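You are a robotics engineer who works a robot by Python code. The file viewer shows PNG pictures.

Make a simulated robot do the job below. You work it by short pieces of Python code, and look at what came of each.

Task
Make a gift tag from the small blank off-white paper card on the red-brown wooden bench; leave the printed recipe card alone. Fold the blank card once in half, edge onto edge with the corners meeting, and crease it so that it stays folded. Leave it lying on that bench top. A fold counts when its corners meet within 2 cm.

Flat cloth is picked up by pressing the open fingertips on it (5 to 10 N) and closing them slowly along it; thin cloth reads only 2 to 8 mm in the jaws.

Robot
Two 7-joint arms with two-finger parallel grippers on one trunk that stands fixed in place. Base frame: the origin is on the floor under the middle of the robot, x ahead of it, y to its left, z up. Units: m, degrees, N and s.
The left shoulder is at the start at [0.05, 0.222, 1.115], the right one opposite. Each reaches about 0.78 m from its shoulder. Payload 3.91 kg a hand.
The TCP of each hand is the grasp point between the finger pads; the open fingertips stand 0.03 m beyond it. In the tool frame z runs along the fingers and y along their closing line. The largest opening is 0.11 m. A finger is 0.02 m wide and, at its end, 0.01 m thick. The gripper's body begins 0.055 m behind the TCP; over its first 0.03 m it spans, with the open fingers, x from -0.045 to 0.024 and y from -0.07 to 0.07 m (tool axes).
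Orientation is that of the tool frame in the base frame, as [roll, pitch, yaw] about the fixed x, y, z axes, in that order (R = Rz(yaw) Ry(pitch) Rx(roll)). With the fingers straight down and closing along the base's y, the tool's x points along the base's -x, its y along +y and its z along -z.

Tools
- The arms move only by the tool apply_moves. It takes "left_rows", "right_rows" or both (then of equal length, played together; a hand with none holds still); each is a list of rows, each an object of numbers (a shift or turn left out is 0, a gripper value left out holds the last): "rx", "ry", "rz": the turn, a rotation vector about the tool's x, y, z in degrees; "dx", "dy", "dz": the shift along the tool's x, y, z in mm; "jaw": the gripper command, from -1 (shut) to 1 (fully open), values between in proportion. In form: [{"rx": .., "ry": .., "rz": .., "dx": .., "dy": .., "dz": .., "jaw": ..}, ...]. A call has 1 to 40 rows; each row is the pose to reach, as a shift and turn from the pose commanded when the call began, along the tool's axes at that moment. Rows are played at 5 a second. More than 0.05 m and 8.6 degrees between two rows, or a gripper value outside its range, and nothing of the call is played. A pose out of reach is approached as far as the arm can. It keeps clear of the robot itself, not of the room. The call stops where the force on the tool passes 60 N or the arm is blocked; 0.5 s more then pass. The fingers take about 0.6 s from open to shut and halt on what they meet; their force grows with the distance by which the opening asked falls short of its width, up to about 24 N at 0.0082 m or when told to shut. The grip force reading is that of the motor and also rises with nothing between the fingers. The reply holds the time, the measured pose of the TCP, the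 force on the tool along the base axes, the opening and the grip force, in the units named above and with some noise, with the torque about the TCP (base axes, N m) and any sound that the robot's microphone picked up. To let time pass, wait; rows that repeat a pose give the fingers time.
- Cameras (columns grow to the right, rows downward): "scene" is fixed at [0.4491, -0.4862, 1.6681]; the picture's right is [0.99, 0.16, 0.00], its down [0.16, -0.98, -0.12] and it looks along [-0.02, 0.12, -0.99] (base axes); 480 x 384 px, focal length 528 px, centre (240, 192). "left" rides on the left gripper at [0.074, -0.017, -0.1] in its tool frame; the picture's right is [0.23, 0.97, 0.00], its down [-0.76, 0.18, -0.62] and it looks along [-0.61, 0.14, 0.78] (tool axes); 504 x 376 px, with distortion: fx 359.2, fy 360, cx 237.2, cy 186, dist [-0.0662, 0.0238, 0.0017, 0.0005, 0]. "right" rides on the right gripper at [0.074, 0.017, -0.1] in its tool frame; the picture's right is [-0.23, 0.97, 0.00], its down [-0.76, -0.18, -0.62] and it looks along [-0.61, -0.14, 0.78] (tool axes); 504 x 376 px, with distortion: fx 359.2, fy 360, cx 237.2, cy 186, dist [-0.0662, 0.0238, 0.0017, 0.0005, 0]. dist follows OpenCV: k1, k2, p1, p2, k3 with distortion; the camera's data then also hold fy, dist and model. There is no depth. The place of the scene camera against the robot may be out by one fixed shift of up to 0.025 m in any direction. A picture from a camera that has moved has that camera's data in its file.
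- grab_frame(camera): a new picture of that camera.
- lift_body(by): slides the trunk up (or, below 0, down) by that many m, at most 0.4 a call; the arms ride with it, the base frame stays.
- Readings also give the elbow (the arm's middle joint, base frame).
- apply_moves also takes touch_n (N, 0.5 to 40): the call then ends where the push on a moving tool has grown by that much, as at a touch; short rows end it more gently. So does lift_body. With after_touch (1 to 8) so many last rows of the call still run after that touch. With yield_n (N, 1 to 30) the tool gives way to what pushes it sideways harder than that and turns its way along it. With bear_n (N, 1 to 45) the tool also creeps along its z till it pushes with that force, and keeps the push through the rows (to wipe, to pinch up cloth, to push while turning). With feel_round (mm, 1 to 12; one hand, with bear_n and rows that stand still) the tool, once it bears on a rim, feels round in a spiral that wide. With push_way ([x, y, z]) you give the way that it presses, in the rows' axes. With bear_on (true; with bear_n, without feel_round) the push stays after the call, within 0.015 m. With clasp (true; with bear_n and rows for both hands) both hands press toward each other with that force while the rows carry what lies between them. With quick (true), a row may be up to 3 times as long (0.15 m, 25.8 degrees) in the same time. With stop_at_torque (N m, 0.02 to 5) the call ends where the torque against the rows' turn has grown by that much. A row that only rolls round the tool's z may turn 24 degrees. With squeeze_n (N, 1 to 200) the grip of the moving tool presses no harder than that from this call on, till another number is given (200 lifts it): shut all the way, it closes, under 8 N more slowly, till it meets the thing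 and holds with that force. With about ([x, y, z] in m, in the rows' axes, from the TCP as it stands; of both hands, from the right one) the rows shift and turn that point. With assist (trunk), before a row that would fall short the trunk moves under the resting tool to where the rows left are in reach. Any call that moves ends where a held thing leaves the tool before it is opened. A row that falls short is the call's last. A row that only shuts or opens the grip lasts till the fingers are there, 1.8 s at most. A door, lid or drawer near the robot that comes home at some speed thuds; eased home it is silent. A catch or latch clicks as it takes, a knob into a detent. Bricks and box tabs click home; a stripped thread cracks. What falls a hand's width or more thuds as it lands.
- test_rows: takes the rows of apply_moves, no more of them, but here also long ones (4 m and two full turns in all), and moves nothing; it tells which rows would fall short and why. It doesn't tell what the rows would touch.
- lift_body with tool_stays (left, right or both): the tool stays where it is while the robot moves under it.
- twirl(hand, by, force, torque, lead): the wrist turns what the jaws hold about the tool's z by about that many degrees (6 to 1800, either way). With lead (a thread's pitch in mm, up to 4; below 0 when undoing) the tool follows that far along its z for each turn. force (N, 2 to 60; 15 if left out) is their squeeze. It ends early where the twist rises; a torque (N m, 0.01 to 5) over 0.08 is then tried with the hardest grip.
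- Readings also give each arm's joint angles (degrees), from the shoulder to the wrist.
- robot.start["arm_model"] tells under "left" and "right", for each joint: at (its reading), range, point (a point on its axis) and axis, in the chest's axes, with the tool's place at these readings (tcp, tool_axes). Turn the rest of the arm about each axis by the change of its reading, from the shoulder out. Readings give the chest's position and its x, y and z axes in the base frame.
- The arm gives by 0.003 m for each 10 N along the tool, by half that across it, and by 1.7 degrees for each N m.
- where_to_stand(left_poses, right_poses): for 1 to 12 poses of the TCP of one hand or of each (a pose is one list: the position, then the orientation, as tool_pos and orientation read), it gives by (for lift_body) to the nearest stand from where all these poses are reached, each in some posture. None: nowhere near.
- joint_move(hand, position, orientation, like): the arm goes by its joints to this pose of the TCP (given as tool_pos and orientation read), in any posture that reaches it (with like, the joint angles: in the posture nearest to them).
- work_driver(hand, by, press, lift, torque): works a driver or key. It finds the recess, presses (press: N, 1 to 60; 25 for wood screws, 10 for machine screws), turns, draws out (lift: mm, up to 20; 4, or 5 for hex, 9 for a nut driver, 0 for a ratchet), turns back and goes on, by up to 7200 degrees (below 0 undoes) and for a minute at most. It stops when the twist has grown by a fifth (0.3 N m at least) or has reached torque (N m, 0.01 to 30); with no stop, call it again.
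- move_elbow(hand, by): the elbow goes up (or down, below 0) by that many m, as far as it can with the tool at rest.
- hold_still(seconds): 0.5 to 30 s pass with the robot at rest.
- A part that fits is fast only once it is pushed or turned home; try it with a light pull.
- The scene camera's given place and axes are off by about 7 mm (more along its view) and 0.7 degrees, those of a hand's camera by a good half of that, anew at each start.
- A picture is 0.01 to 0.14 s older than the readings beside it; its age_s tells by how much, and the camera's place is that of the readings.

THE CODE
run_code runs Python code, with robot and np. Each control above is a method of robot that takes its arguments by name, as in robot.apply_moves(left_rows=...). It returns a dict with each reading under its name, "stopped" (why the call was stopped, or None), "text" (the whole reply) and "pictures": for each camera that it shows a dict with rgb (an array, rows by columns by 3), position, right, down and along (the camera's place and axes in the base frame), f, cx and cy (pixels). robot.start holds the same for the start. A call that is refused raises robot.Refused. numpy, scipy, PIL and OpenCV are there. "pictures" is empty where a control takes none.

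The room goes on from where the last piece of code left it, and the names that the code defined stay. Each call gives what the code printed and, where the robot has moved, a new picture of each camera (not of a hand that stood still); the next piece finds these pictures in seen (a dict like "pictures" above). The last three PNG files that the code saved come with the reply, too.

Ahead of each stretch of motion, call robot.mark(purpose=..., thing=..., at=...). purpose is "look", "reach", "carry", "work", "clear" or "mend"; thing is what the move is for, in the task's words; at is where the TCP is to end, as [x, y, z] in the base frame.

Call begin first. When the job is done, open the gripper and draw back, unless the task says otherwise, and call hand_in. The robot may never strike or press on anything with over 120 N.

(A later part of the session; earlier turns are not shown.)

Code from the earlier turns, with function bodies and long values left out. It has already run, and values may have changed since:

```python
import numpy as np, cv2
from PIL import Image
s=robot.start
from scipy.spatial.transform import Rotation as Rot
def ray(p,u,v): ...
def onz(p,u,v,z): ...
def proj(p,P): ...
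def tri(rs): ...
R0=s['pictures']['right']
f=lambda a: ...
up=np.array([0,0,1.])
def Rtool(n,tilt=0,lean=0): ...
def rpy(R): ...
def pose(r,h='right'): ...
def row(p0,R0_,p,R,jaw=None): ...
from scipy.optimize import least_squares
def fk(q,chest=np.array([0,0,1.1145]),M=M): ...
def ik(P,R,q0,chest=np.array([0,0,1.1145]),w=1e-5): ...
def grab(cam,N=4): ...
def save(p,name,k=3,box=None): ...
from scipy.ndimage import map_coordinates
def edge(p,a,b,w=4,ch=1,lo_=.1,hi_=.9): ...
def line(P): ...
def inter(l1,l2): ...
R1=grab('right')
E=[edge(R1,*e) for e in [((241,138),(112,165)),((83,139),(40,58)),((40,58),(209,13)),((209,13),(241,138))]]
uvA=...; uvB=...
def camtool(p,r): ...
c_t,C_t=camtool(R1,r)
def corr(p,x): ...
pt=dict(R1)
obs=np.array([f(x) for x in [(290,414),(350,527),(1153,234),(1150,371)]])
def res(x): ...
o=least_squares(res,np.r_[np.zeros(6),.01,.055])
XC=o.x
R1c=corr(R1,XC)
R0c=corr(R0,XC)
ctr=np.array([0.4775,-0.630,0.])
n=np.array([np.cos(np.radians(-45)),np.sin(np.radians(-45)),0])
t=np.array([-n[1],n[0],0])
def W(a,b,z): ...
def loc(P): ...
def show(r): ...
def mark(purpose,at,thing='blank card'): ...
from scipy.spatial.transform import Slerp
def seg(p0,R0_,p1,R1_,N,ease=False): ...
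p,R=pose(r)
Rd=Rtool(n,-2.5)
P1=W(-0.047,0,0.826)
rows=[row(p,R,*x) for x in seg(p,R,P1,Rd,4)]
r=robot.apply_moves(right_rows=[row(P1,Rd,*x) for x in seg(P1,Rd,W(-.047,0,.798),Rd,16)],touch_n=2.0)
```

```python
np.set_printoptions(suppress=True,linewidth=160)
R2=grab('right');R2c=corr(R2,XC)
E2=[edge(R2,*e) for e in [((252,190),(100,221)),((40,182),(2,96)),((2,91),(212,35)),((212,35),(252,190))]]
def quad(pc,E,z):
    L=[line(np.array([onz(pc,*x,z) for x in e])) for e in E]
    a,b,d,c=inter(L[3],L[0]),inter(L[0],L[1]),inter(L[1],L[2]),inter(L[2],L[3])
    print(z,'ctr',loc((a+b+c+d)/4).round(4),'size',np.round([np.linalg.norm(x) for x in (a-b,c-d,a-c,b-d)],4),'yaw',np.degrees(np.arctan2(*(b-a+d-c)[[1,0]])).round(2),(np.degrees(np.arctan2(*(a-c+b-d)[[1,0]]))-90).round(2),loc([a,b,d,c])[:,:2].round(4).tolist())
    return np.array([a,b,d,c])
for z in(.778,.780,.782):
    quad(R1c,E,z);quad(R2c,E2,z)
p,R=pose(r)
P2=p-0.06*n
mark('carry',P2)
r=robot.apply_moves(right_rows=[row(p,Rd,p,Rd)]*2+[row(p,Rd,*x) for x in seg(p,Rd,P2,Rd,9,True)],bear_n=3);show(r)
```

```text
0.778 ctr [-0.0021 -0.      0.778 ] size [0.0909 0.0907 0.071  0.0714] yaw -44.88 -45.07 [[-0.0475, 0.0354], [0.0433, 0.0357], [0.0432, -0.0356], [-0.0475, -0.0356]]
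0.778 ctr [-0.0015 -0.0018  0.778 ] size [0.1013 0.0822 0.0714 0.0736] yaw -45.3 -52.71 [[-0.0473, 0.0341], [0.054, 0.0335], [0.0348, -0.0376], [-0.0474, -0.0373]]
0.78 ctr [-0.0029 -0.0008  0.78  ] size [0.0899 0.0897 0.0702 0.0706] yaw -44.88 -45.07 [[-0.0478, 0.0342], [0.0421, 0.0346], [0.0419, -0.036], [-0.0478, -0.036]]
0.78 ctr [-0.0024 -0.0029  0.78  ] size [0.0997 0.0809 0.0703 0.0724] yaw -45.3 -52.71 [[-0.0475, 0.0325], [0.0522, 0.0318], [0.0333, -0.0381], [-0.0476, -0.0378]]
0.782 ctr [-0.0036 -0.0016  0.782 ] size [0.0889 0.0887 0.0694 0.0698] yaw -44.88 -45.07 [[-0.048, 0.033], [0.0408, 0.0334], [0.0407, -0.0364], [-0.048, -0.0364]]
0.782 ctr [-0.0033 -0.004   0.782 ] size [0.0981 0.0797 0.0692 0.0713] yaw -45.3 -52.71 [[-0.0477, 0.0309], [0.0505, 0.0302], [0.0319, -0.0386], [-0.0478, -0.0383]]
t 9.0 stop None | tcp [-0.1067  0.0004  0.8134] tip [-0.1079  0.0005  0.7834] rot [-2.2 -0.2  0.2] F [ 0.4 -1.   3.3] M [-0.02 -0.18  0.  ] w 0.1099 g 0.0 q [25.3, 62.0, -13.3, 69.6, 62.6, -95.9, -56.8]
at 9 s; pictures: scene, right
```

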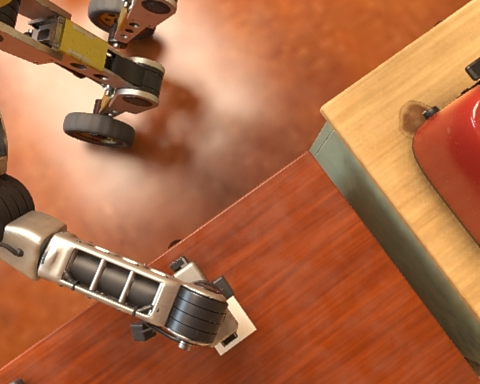

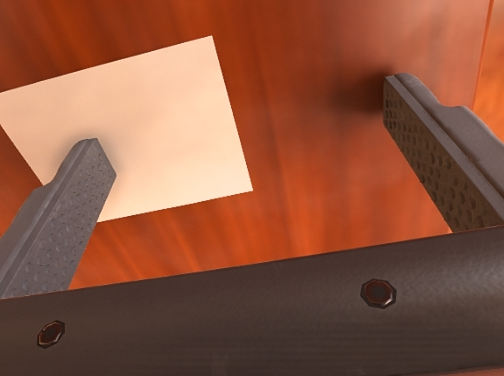

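```python
ZT=0.780
jaw=lambda w: float(np.clip(w/0.055-1,-1,1))
p,R=pose(r);Rv=Rtool(n)
P3=W(-.062,-.001,.816)
pts=[(W(-.1065,0,.819),Rtool(n,-2.2),.11),(W(-.098,0,.825),Rtool(n,-1.5),.11),(W(-.082,-.0005,.826),Rtool(n,-.7),.106),(W(-.067,-.001,.823),Rv,.102),(W(-.0625,-.001,.819),Rv,.102),(P3,Rv,.102)]
mark('reach',W(-.062,-.001,.810))
r=robot.apply_moves(right_rows=[row(p,Rd,a,b,jaw(w)) for a,b,w in pts]);show(r)
R3=grab('right');R3c=corr(R3,XC);save(R3,'r3.png')
print(proj(R3c,[W(-.062+a,-.001+b,ZT) for a,b in((-.045,.035),(.045,.035),(.045,-.035),(-.045,-.035))]))
```

```text
t 10.6 stop None | tcp [-0.0638 -0.0014  0.8145] tip [-0.0638 -0.0014  0.7845] rot [-0.1  0.   0. ] F [0.4 1.2 0.4] M [-0.02 -0.02 -0.03] w 0.1018 g 0.0 q [38.5, 57.6, -18.6, 54.6, 55.7, -93.8, -65.4]
[[352.1440734  171.40439643]
 [161.8555934  205.84137333]
 [ 95.48195053  66.83797648]
 [343.69613013   6.21392908]]
at 11 s; pictures: scene, right, r3.png
```

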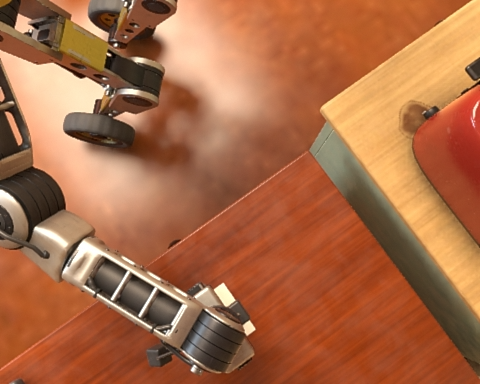

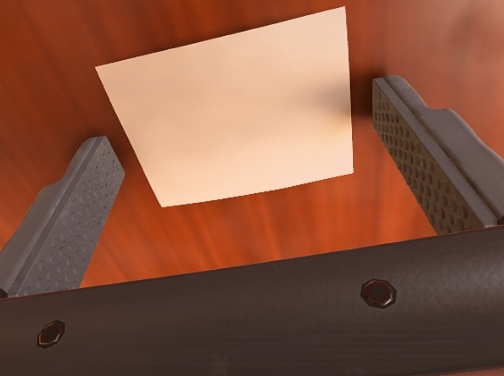

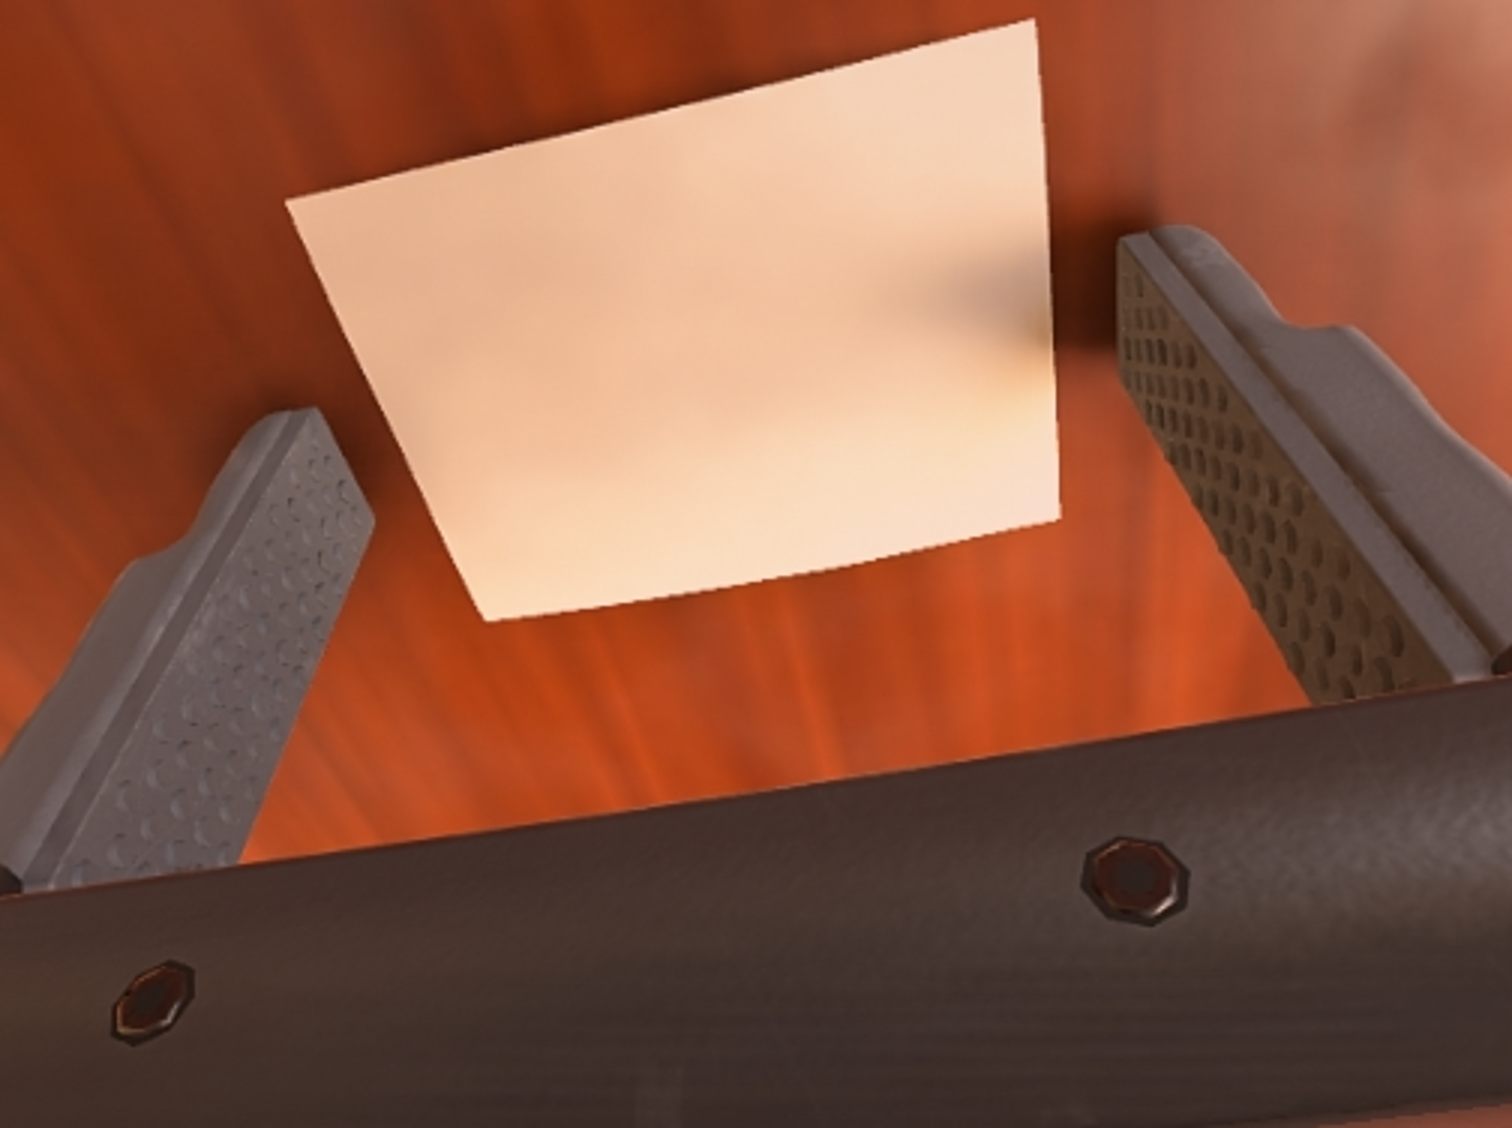

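```python
E3=[edge(R3,*e) for e in [((353,172),(161.5,206.5)),((161.5,206.5),(95,67)),((95,67),(344.5,6)),((344.5,6),(353,172))]]
Q3=quad(R3c,E3,ZT)
mark('work',W(-.063,-.001,.810))
r=robot.apply_moves(right_rows=[dict(dz=1.5),dict(dz=2.5),dict(dz=2.5),dict(dz=2.5)],bear_n=5);show(r)
print([l for l in r['text'].split('\n') if 'mean' in l or 'push' in l])
```

```text
0.78 ctr [-0.0619  0.      0.78  ] size [0.0912 0.0911 0.0715 0.0716] yaw -45.0 -45.14 [[-0.1074, 0.0358], [-0.0162, 0.0358], [-0.0165, -0.0358], [-0.1075, -0.0357]]
t 11.6 stop None | tcp [-0.0624 -0.0019  0.8101] tip [-0.0624 -0.0019  0.7801] rot [0.1 0.  0.2] F [-0.8 -1.3  5.6] M [-0.05  0.11  0.  ] w 0.1018 g 0.0 q [38.5, 57.1, -18.8, 53.7, 55.5, -93.1, -65.8]
['left_mean force: [0.14, -0.11, 0.19]', 'right_mean force: [0.03, -0.03, 4.85]']
at 12 s; pictures: scene, right
```

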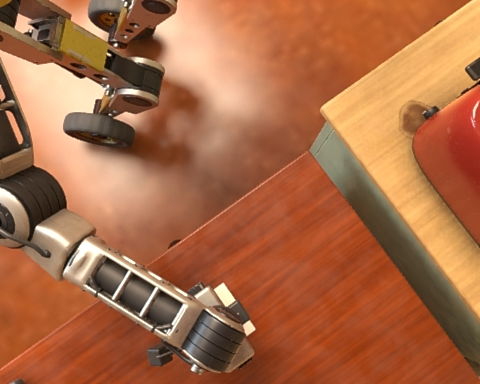

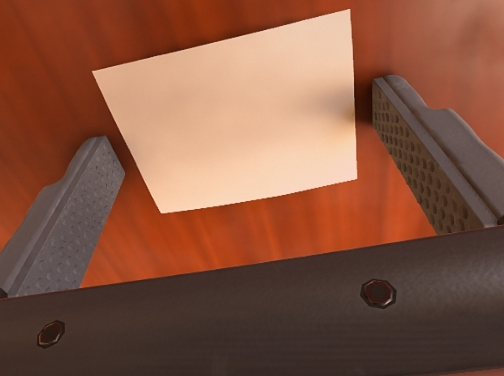

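```python
ws=np.arange(.098,.075,-.0036)
r=robot.apply_moves(right_rows=[dict(jaw=jaw(w),rx=-0.1) for w in ws],bear_n=5);show(r)
R4=grab('right');save(R4,'r4.png')
```

```text
t 13.6 stop None | tcp [-0.0622 -0.0019  0.8101] tip [-0.0621 -0.0019  0.7801] rot [0.1 0.  0.2] F [0.2 0.2 4.3] M [ 0.01  0.04 -0.04] w 0.0767 g 1.2 q [38.6, 57.1, -18.8, 53.6, 55.5, -93.1, -65.7]
at 14 s; pictures: scene, right, r4.png
```

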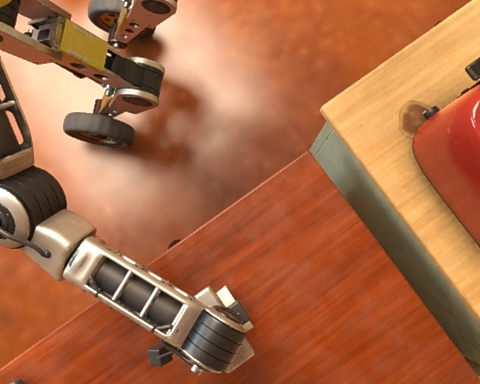

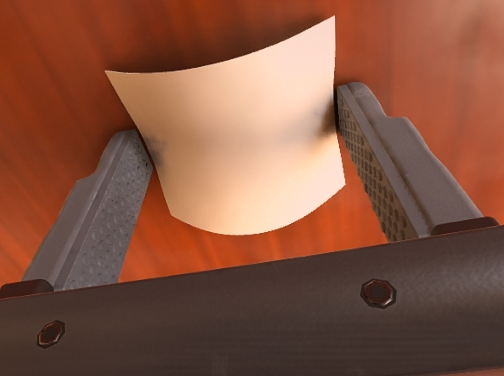

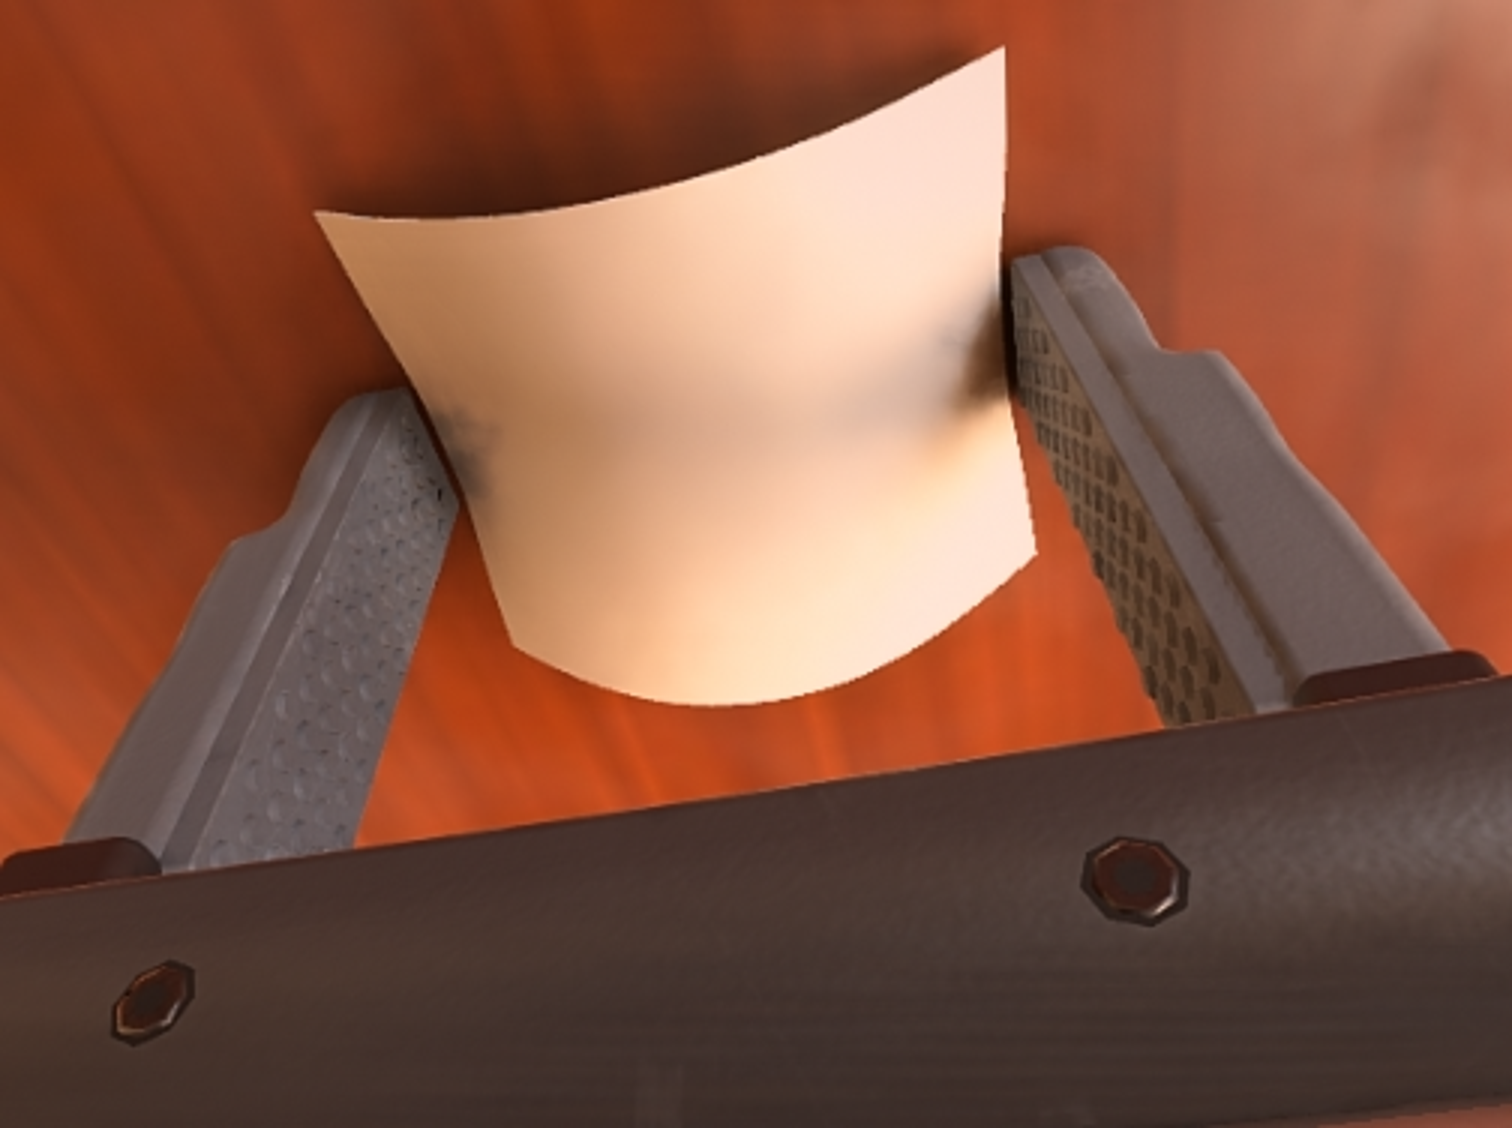

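```python
ws=np.linspace(.072,.024,13)
r=robot.apply_moves(right_rows=[dict(jaw=jaw(w)) for w in ws],bear_n=4);show(r)
R5=grab('right');save(R5,'r5.png')
```

```text
t 18.6 stop None | tcp [-0.0643 -0.0018  0.8098] tip [-0.0643 -0.0018  0.7798] rot [0.1 0.  0.2] F [-0.2 -0.2  3. ] M [0.03 0.07 0.04] w 0.0235 g 0.1 q [38.1, 57.3, -18.6, 54.2, 55.6, -93.2, -65.4]
at 19 s; pictures: scene, right, r5.png
```

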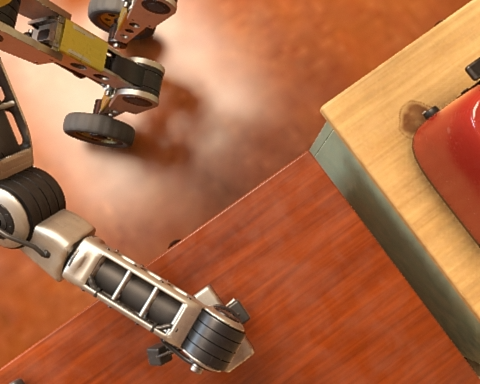

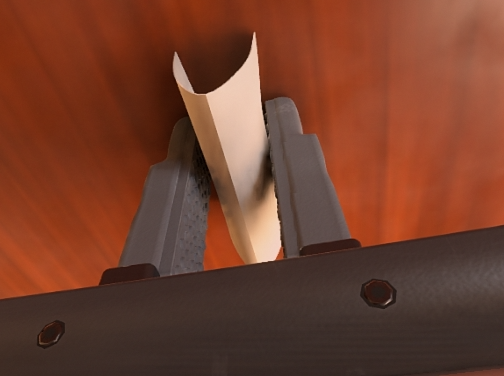

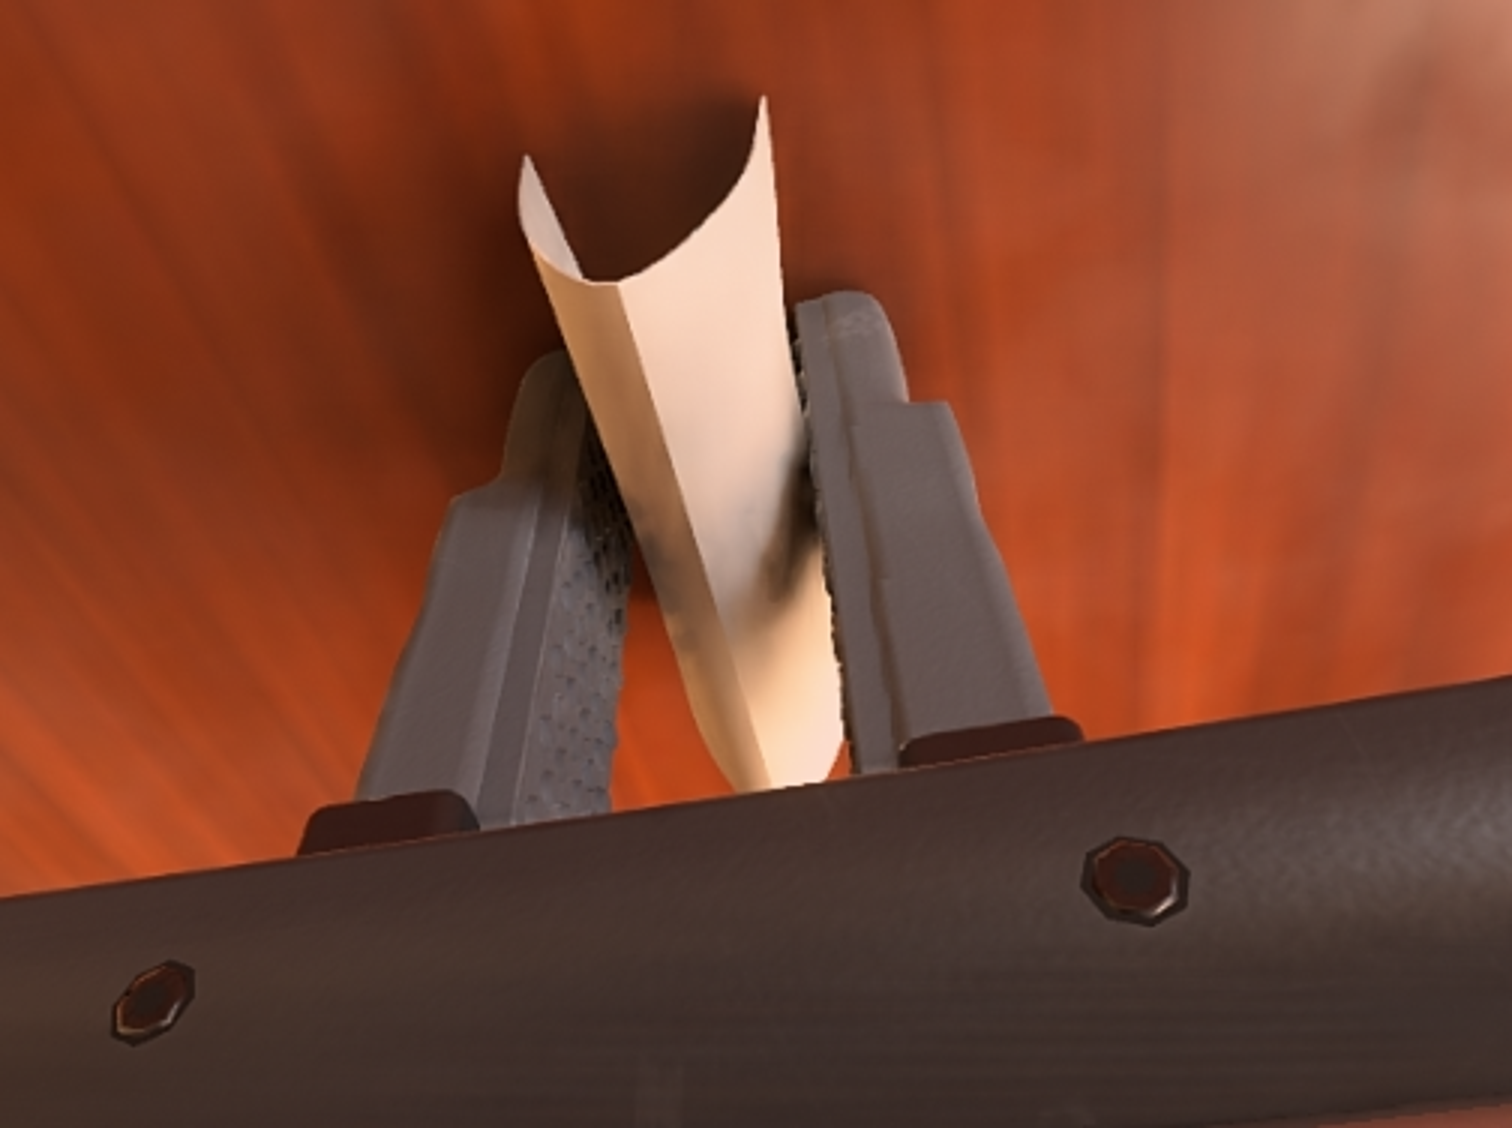

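```python
ws=[.020,.016,.012,.008,.004,0,0,0]
r=robot.apply_moves(right_rows=[dict(jaw=jaw(w)) for w in ws],bear_n=3);show(r)
R6=grab('right');save(R6,'r6.png')
```

```text
t 26.2 stop None | tcp [-0.0639 -0.0018  0.8098] tip [-0.0638 -0.0018  0.7798] rot [0.1 0.  0.3] F [0.8 0.2 2.2] M [-0.02  0.02 -0.01] w 0.0022 g 8.2 q [38.2, 57.2, -18.6, 54.1, 55.5, -93.2, -65.5]
at 26 s; pictures: scene, right, r6.png
```

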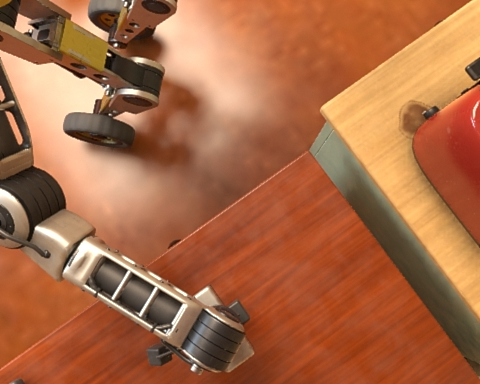

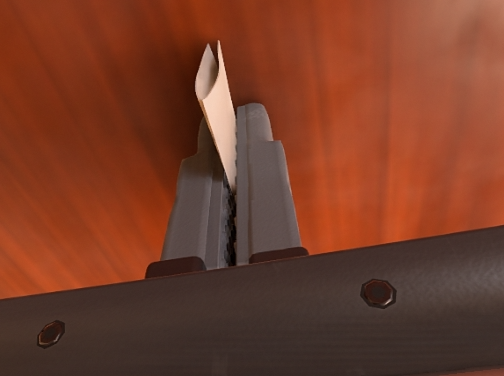

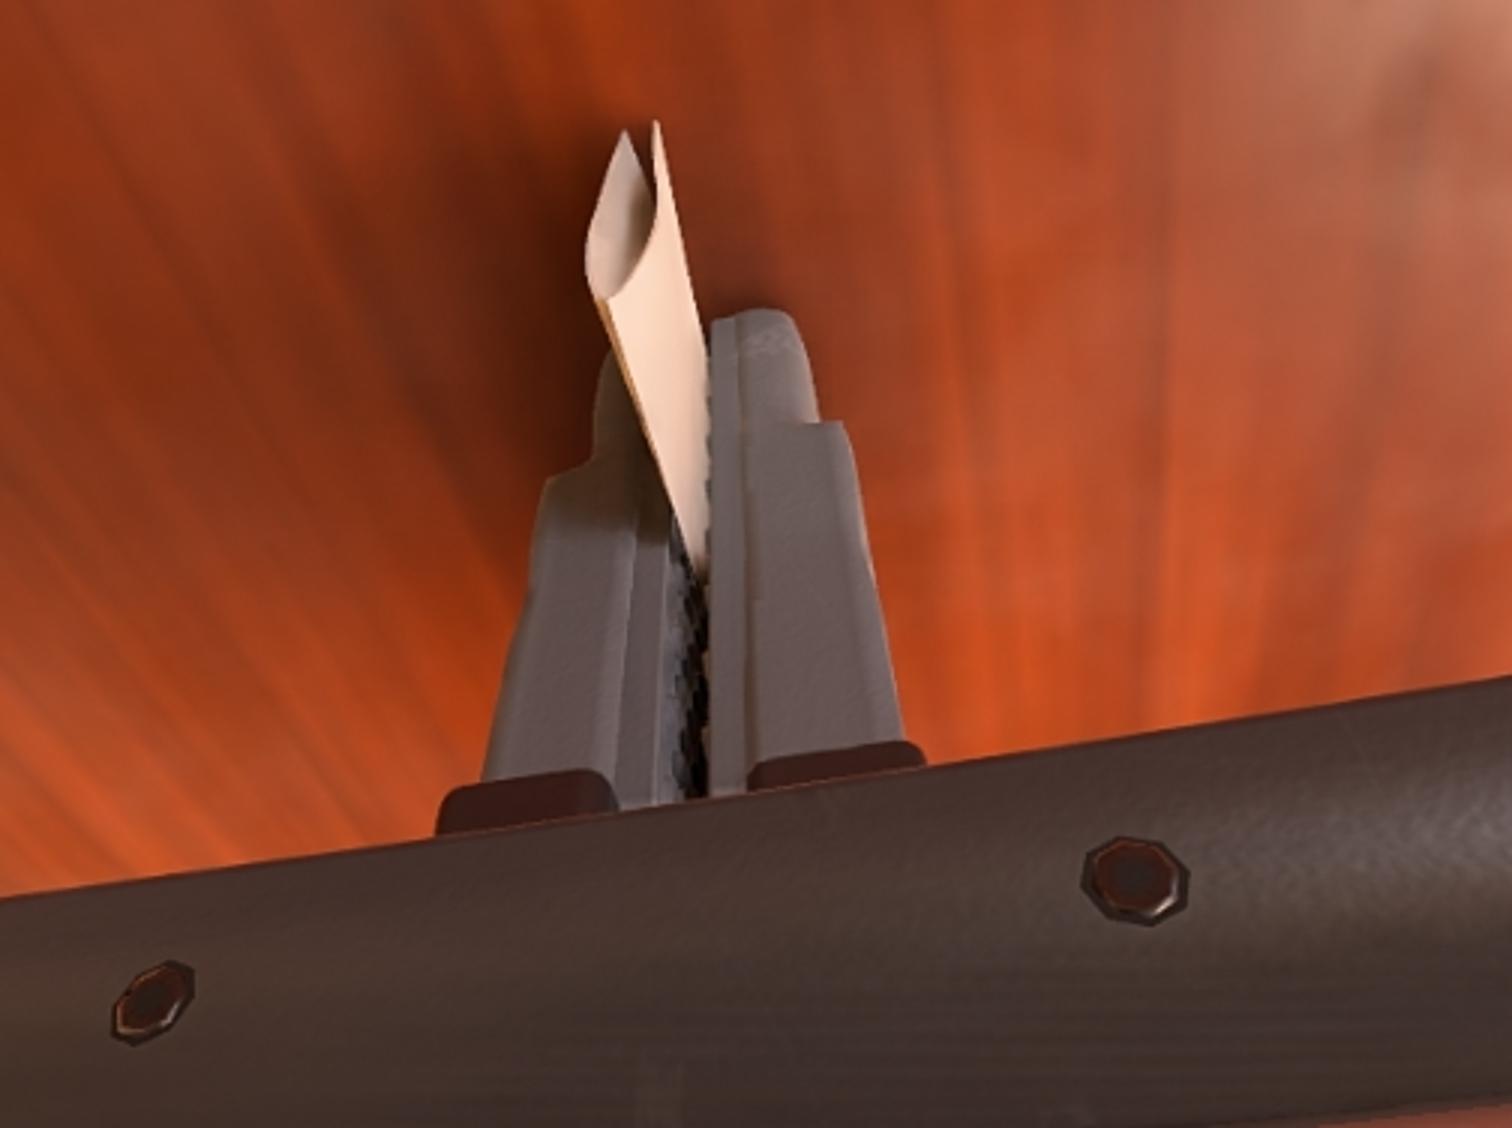

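```python
g=robot.grab_frame(camera='right');print(g['text'],list(g.keys()))
print(r['text'])
save(R6,'r6z.png',8,(170,25,290,205))
R6c=corr(R6,XC)
def onplane(p,u,v,P0,N):
    o,d=ray(p,u,v);return o+d*((P0-o)@N)/(d@N)
for uv in [(625,130),(657,121),(605,301),(586,255),(655,215),(640,268),(592,285)]:
    print(uv,loc(onplane(R6c,*f(uv),W(0,-.0358,0),t)).round(4))
```

```text
taken ['stopped', 'text', 'taken', 'pictures']
clock: 26.2
left_tool_pos: [0.4665, -0.0235, 1.0229]
left_orientation: [-180.0, 0.0, -179.8]
left_wrist_force: [-0.3, -0.4, 0.0]
left_mean force: [0.01, -0.03, -0.09]
left_moment: [-0.01, -0.02, 0.06]
left_gripper_width: 0.1101
left_grasp_force: 0.1
left_joint angles: [86.3, 2.8, -64.7, 74.1, 78.9, -112.9, 68.4]
left_elbow: [0.3487, 0.2188, 1.0996]
right_tool_pos: [0.4311, -0.5861, 0.8098]
right_orientation: [-179.9, 0.0, -135.3]
right_wrist_force: [0.7, -0.4, 2.2]
right_mean force: [0.09, -0.38, 2.92]
right_moment: [0.0, 0.03, -0.01]
right_gripper_width: 0.0022
right_grasp_force: 8.2
right_joint angles: [38.2, 57.2, -18.6, 54.1, 55.5, -93.2, -65.5]
right_elbow: [0.1672, -0.4685, 0.9952]
right joints allow a turn about the tool's z of: [270.0, -110.0]
trunk travel left (down, up): [-0.356, 0.126]
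chest position: [0.0006, 0.0008, 1.1142]
chest axes: [[1.0, 0.0, 0.0002], [0.0, 1.0, -0.0002], [-0.0002, 0.0002, 1.0]]
(625, 130) [-0.0616 -0.0358  0.7799]
(657, 121) [-0.0653 -0.0358  0.7794]
(605, 301) [-0.063  -0.0358  0.8249]
(586, 255) [-0.0604 -0.0358  0.8145]
(655, 215) [-0.0663 -0.0358  0.8087]
(640, 268) [-0.0656 -0.0358  0.82  ]
(592, 285) [-0.0616 -0.0358  0.8212]
at 26 s; pictures: r6z.png
```

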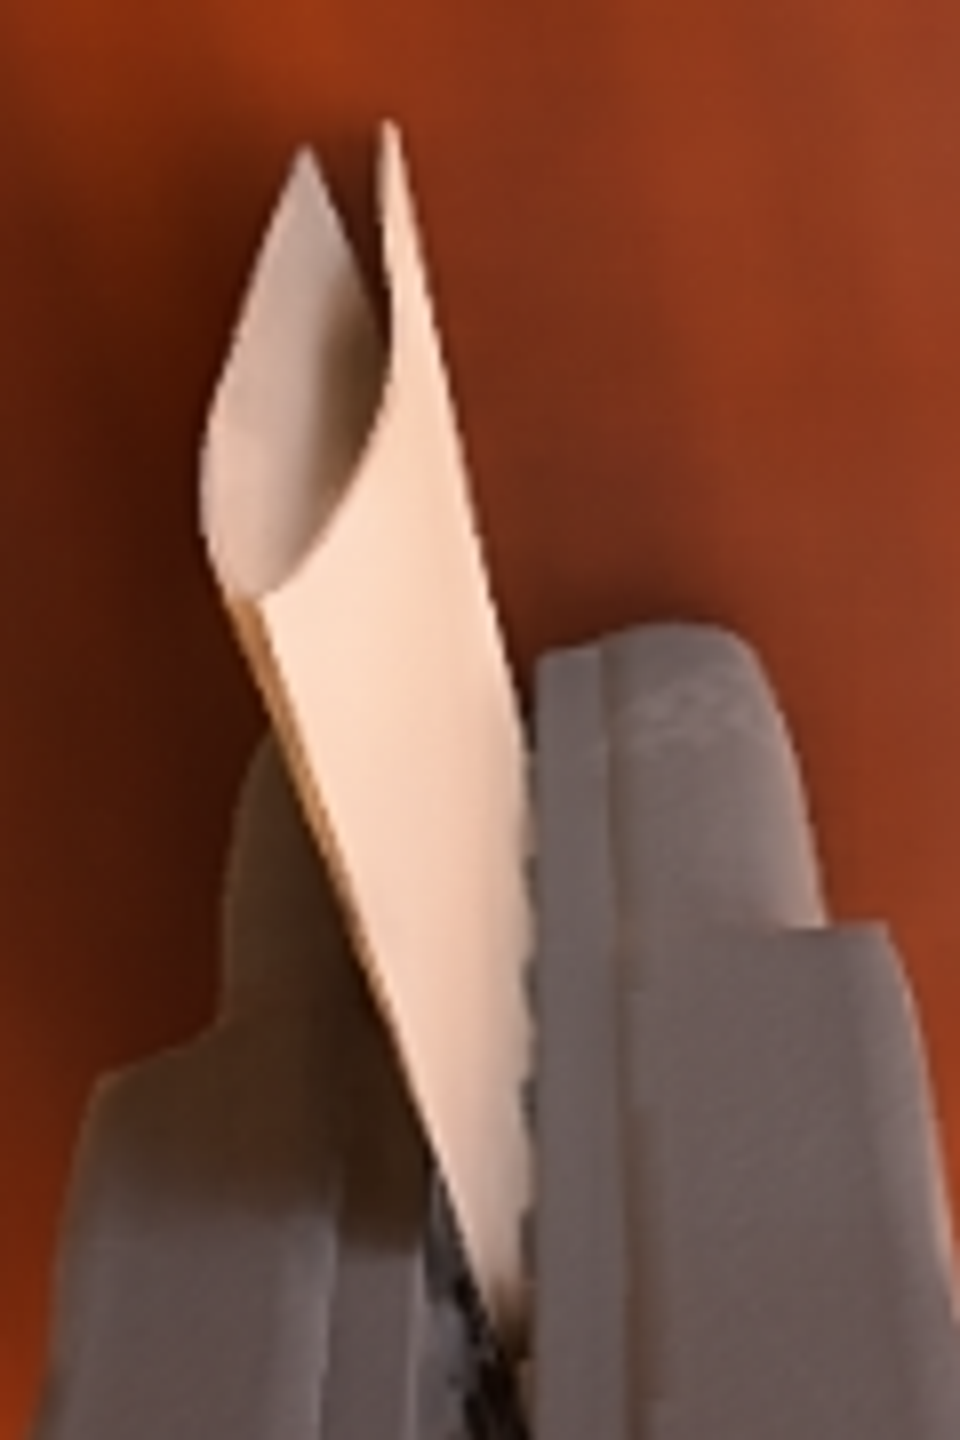

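```python
def tipP(a,b,h,tilt):
    R=Rtool(n,tilt);return W(a,b,ZT+h)-R[:,2]*.03,R
def lowest(P,R,w):
    pts=[[x,y,z] for x in(-.01,.01) for y in(-w/2-.011,w/2+.011) for z in(.03,)]
    body=[[x,y,z] for x in(-.045,.024) for y in(-.075,.075) for z in(-.055,-.085)]
    return [round(float((P+np.array(X)@R.T)[:,2].min()-ZT),4) for X in(pts,body)]
p,R=pose(r)
key=[(-.063,.005,1),(-.060,.012,5),(-.054,.018,12),(-.047,.023,20),(-.040,.026,28),(-.033,.028,36),(-.026,.030,43.5),(-.021,.031,50),(-.018,.031,54),(-.017,.031,55)]
lay=[tipP(a,-.002,h,tl) for a,h,tl in key]
print([lowest(*x,0.002) for x in lay],lowest(*lay[-1],.045))
rows=[row(p,R,*x) for x in lay]
back=[tipP(-.025,-.002,.026,42),tipP(-.04,-.002,.021,32),tipP(-.07,-.002,.03,25),tipP(-.08,-.002,.055,12),tipP(-.06,-.002,.04,0),tipP(-.055,-.002,.0,0)]
print(robot.test_rows(right_rows=rows+[row(p,R,*x) for x in back])['text'])
q=np.array(r['right_joint angles'])
for x in lay+back:
    q,e=ik(*x,q);print(q.round(0),fk(q)[2][3].round(3),fk(q)[2][5].round(3))
```

```text
[[0.0048, 0.0887], [0.011, 0.0901], [0.0155, 0.0855], [0.0189, 0.0772], [0.0204, 0.0658], [0.0209, 0.0527], [0.0217, 0.04], [0.0218, 0.0282], [0.0213, 0.0203], [0.0212, 0.0183]] [0.0036, 0.0183]
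every row is in reach
[ 37.  58. -18.  56.  56. -93. -65.] [ 0.163 -0.472  0.996] [ 0.429 -0.584  1.005]
[ 33.  60. -16.  62.  56. -91. -62.] [ 0.149 -0.478  0.996] [ 0.42  -0.575  1.011]
[ 25.  63. -13.  70.  56. -85. -57.] [ 0.127 -0.485  0.997] [ 0.406 -0.561  1.013]
[ 17.  66. -10.  78.  53. -78. -51.] [ 0.106 -0.492  1.   ] [ 0.39  -0.545  1.01 ]
[  9.  67.  -6.  84.  48. -71. -45.] [ 0.088 -0.496  1.002] [ 0.375 -0.53   1.   ]
[  2.  67.  -3.  89.  40. -64. -39.] [ 0.074 -0.496  0.999] [ 0.361 -0.517  0.986]
[ -3.  66.   0.  91.  30. -59. -33.] [ 0.063 -0.494  0.991] [ 0.351 -0.506  0.97 ]
[ -6.  63.   2.  93.  21. -56. -28.] [ 0.055 -0.488  0.979] [ 0.342 -0.497  0.952]
[ -8.  61.   3.  93.  14. -53. -26.] [ 0.05  -0.483  0.97 ] [ 0.338 -0.493  0.94 ]
[ -8.  61.   3.  93.  12. -53. -25.] [ 0.05  -0.482  0.967] [ 0.337 -0.492  0.937]
[ -1.  64.   0.  90.  31. -61. -36.] [ 0.067 -0.49   0.984] [ 0.354 -0.51   0.97 ]
[  4.  65.  -1.  87.  42. -68. -43.] [ 0.078 -0.492  0.99 ] [ 0.365 -0.521  0.988]
[  1.  67.   2.  91.  49. -76. -43.] [ 0.073 -0.497  1.001] [ 0.361 -0.516  1.009]
[ 18.  66.  -4.  82.  57. -91. -52.] [ 0.106 -0.494  1.005] [ 0.387 -0.543  1.05 ]
[  41.   57.  -15.   56.   52. -100.  -66.] [ 0.173 -0.47   1.003] [ 0.434 -0.589  1.04 ]
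[ 41.  55. -16.  50.  51. -94. -69.] [ 0.18  -0.462  0.993] [ 0.437 -0.593  1.   ]
at 26 s; pictures: scene
```

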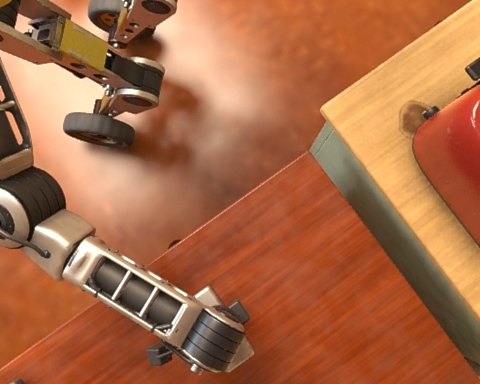

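```python
mark('carry',lay[-1][0],'folded card')
r=robot.apply_moves(right_rows=rows);show(r)
R7=grab('right');save(R7,'r7.png')
```

```text
t 28.7 stop None | tcp [-0.0408 -0.0016  0.827 ] tip [-0.0162 -0.0016  0.8098] rot [55.  -0.  -0.1] F [-0.1  0.8  0. ] M [-0.03  0.03 -0.03] w 0.0022 g 8.4 q [-7.6, 64.1, -1.2, 92.7, 13.2, -51.7, -20.6]
at 29 s; pictures: scene, right, r7.png
```

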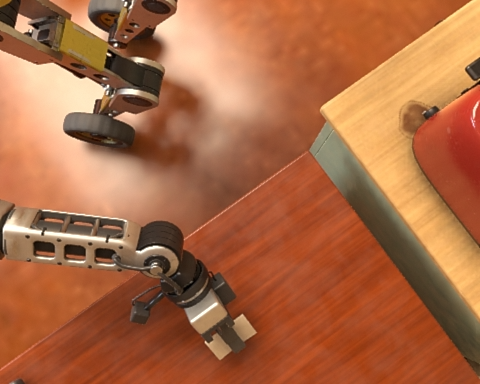

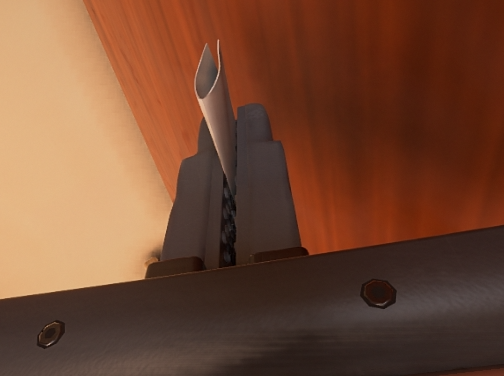

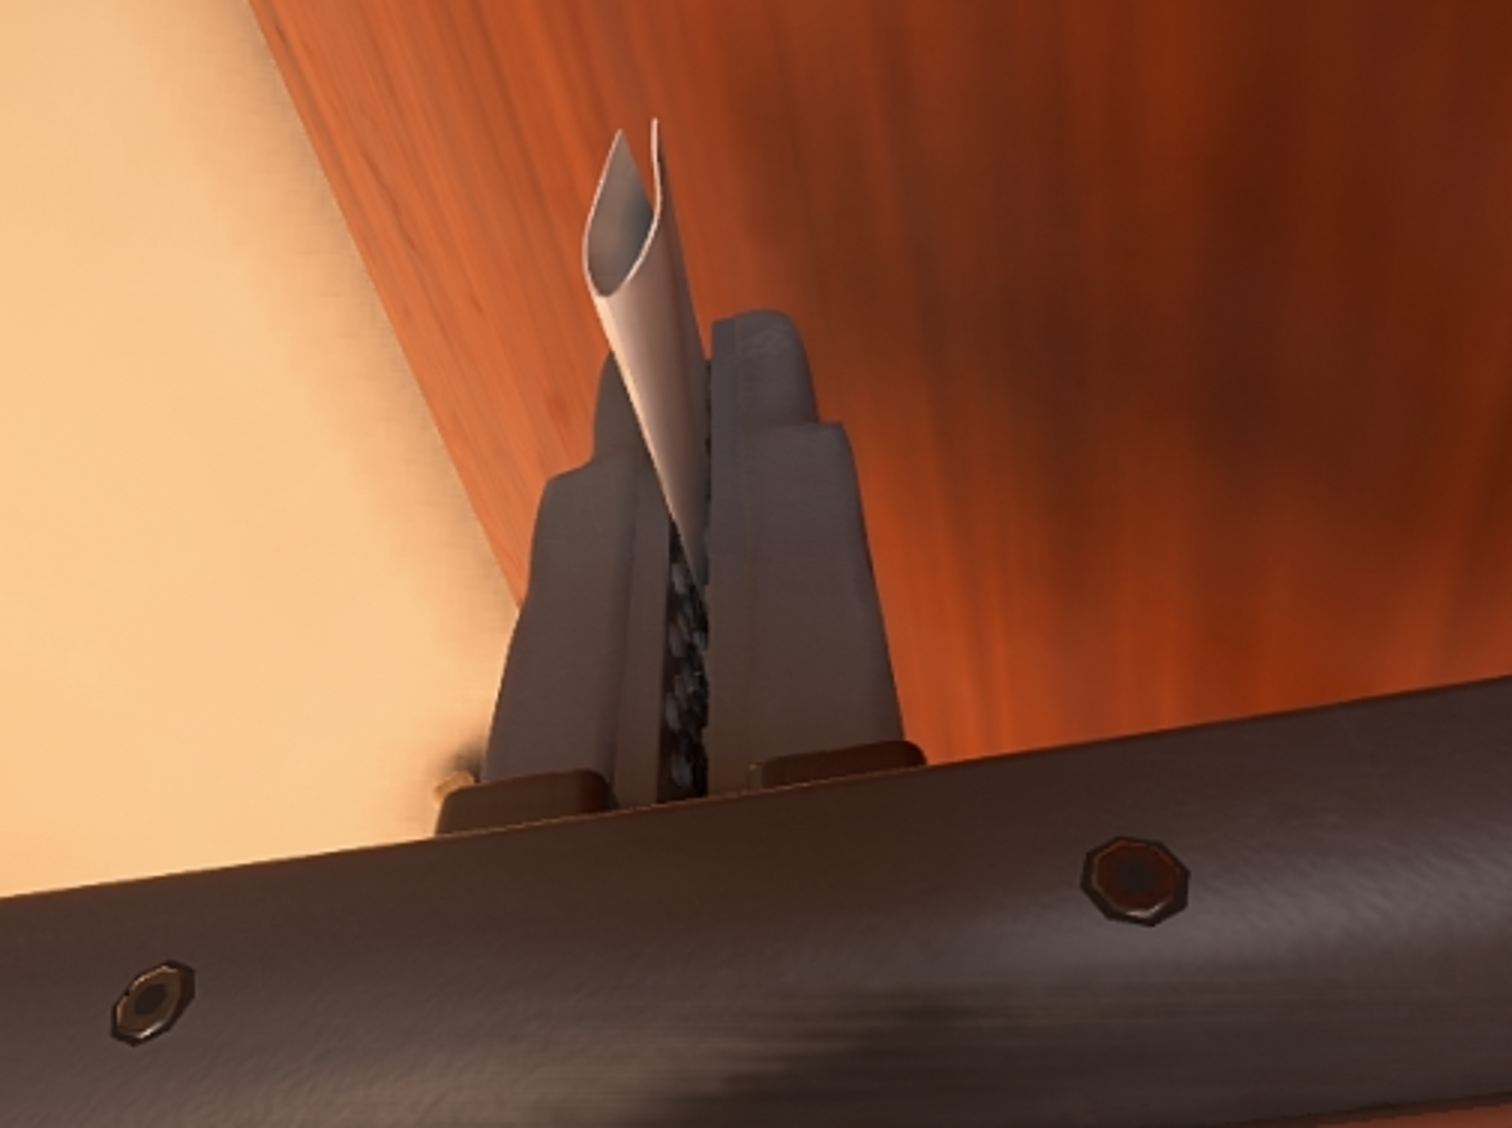

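```python
r=robot.apply_moves(right_rows=[dict(jaw=jaw(w)) for w in (.008,.015,.022,.030)]);show(r)
R8=grab('right');save(R8,'r8.png')
```

```text
t 30.2 stop None | tcp [-0.0409 -0.0016  0.8272] tip [-0.0163 -0.0015  0.81  ] rot [55.  -0.  -0.1] F [-0.6  1.  -0.2] M [ 0.01 -0.    0.  ] w 0.0307 g 0.0 q [-7.6, 64.1, -1.2, 92.7, 13.2, -51.7, -20.6]
at 30 s; pictures: scene, right, r8.png
```

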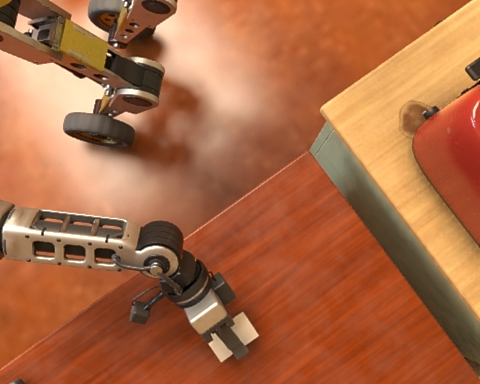

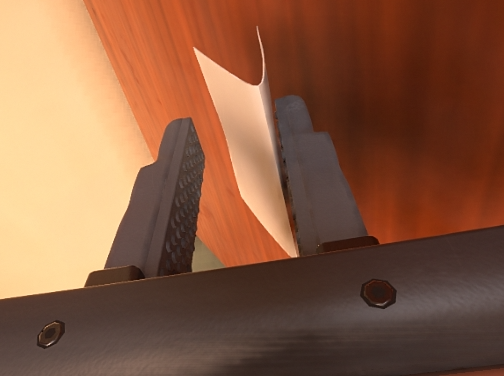

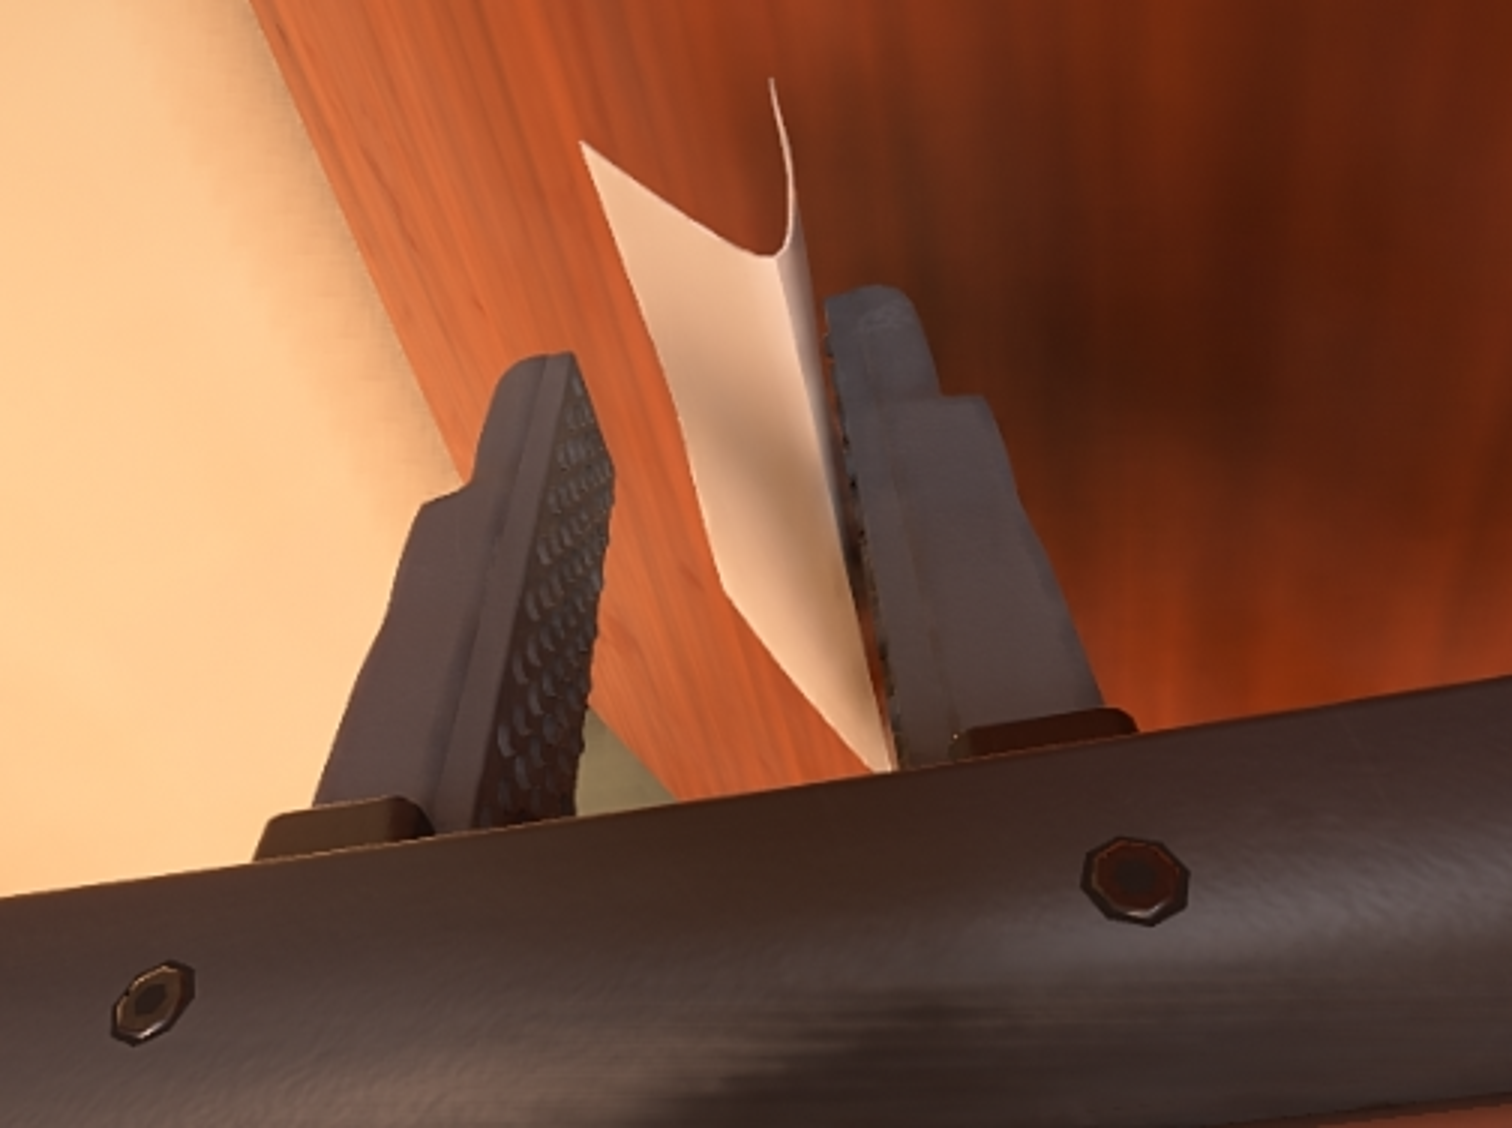

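```python
def lowP(a,tilt,w,clear=.004,b=-.002):
    R=Rtool(n,tilt);h=clear+.011*np.sin(np.radians(tilt))
    return W(a,b,ZT+h)-R[:,2]*.03-R[:,1]*w/2,R,jaw(w)
p,R=pose(r)
ks=[lowP(-.025,53,.036,.006),lowP(-.025,49,.042,.0045),lowP(-.026,44,.048),lowP(-.027,39,.054),lowP(-.028,35,.060),lowP(-.029,34,.060)]
print([lowest(k[0],k[1],(k[2]+1)*.055) for k in ks])
mark('carry',ks[-1][0],'folded card')
r=robot.apply_moves(right_rows=[row(p,R,*k) for k in ks]);show(r)
R9=grab('right');save(R9,'r9.png')
```

```text
[[0.006, 0.0204], [0.0045, 0.0278], [0.004, 0.0374], [0.004, 0.0468], [0.004, 0.0541], [0.004, 0.0555]]
t 31.8 stop None | tcp [-0.0202 -0.0023  0.8309] tip [-0.0034 -0.0022  0.806 ] rot [33.9 -0.2  0.1] F [ 0.6 -1.1 -0.2] M [-0.01  0.01 -0.01] w 0.0597 g 0.1 q [15.4, 65.8, -11.6, 77.8, 43.8, -63.9, -46.2]
at 32 s; pictures: scene, right, r9.png
```

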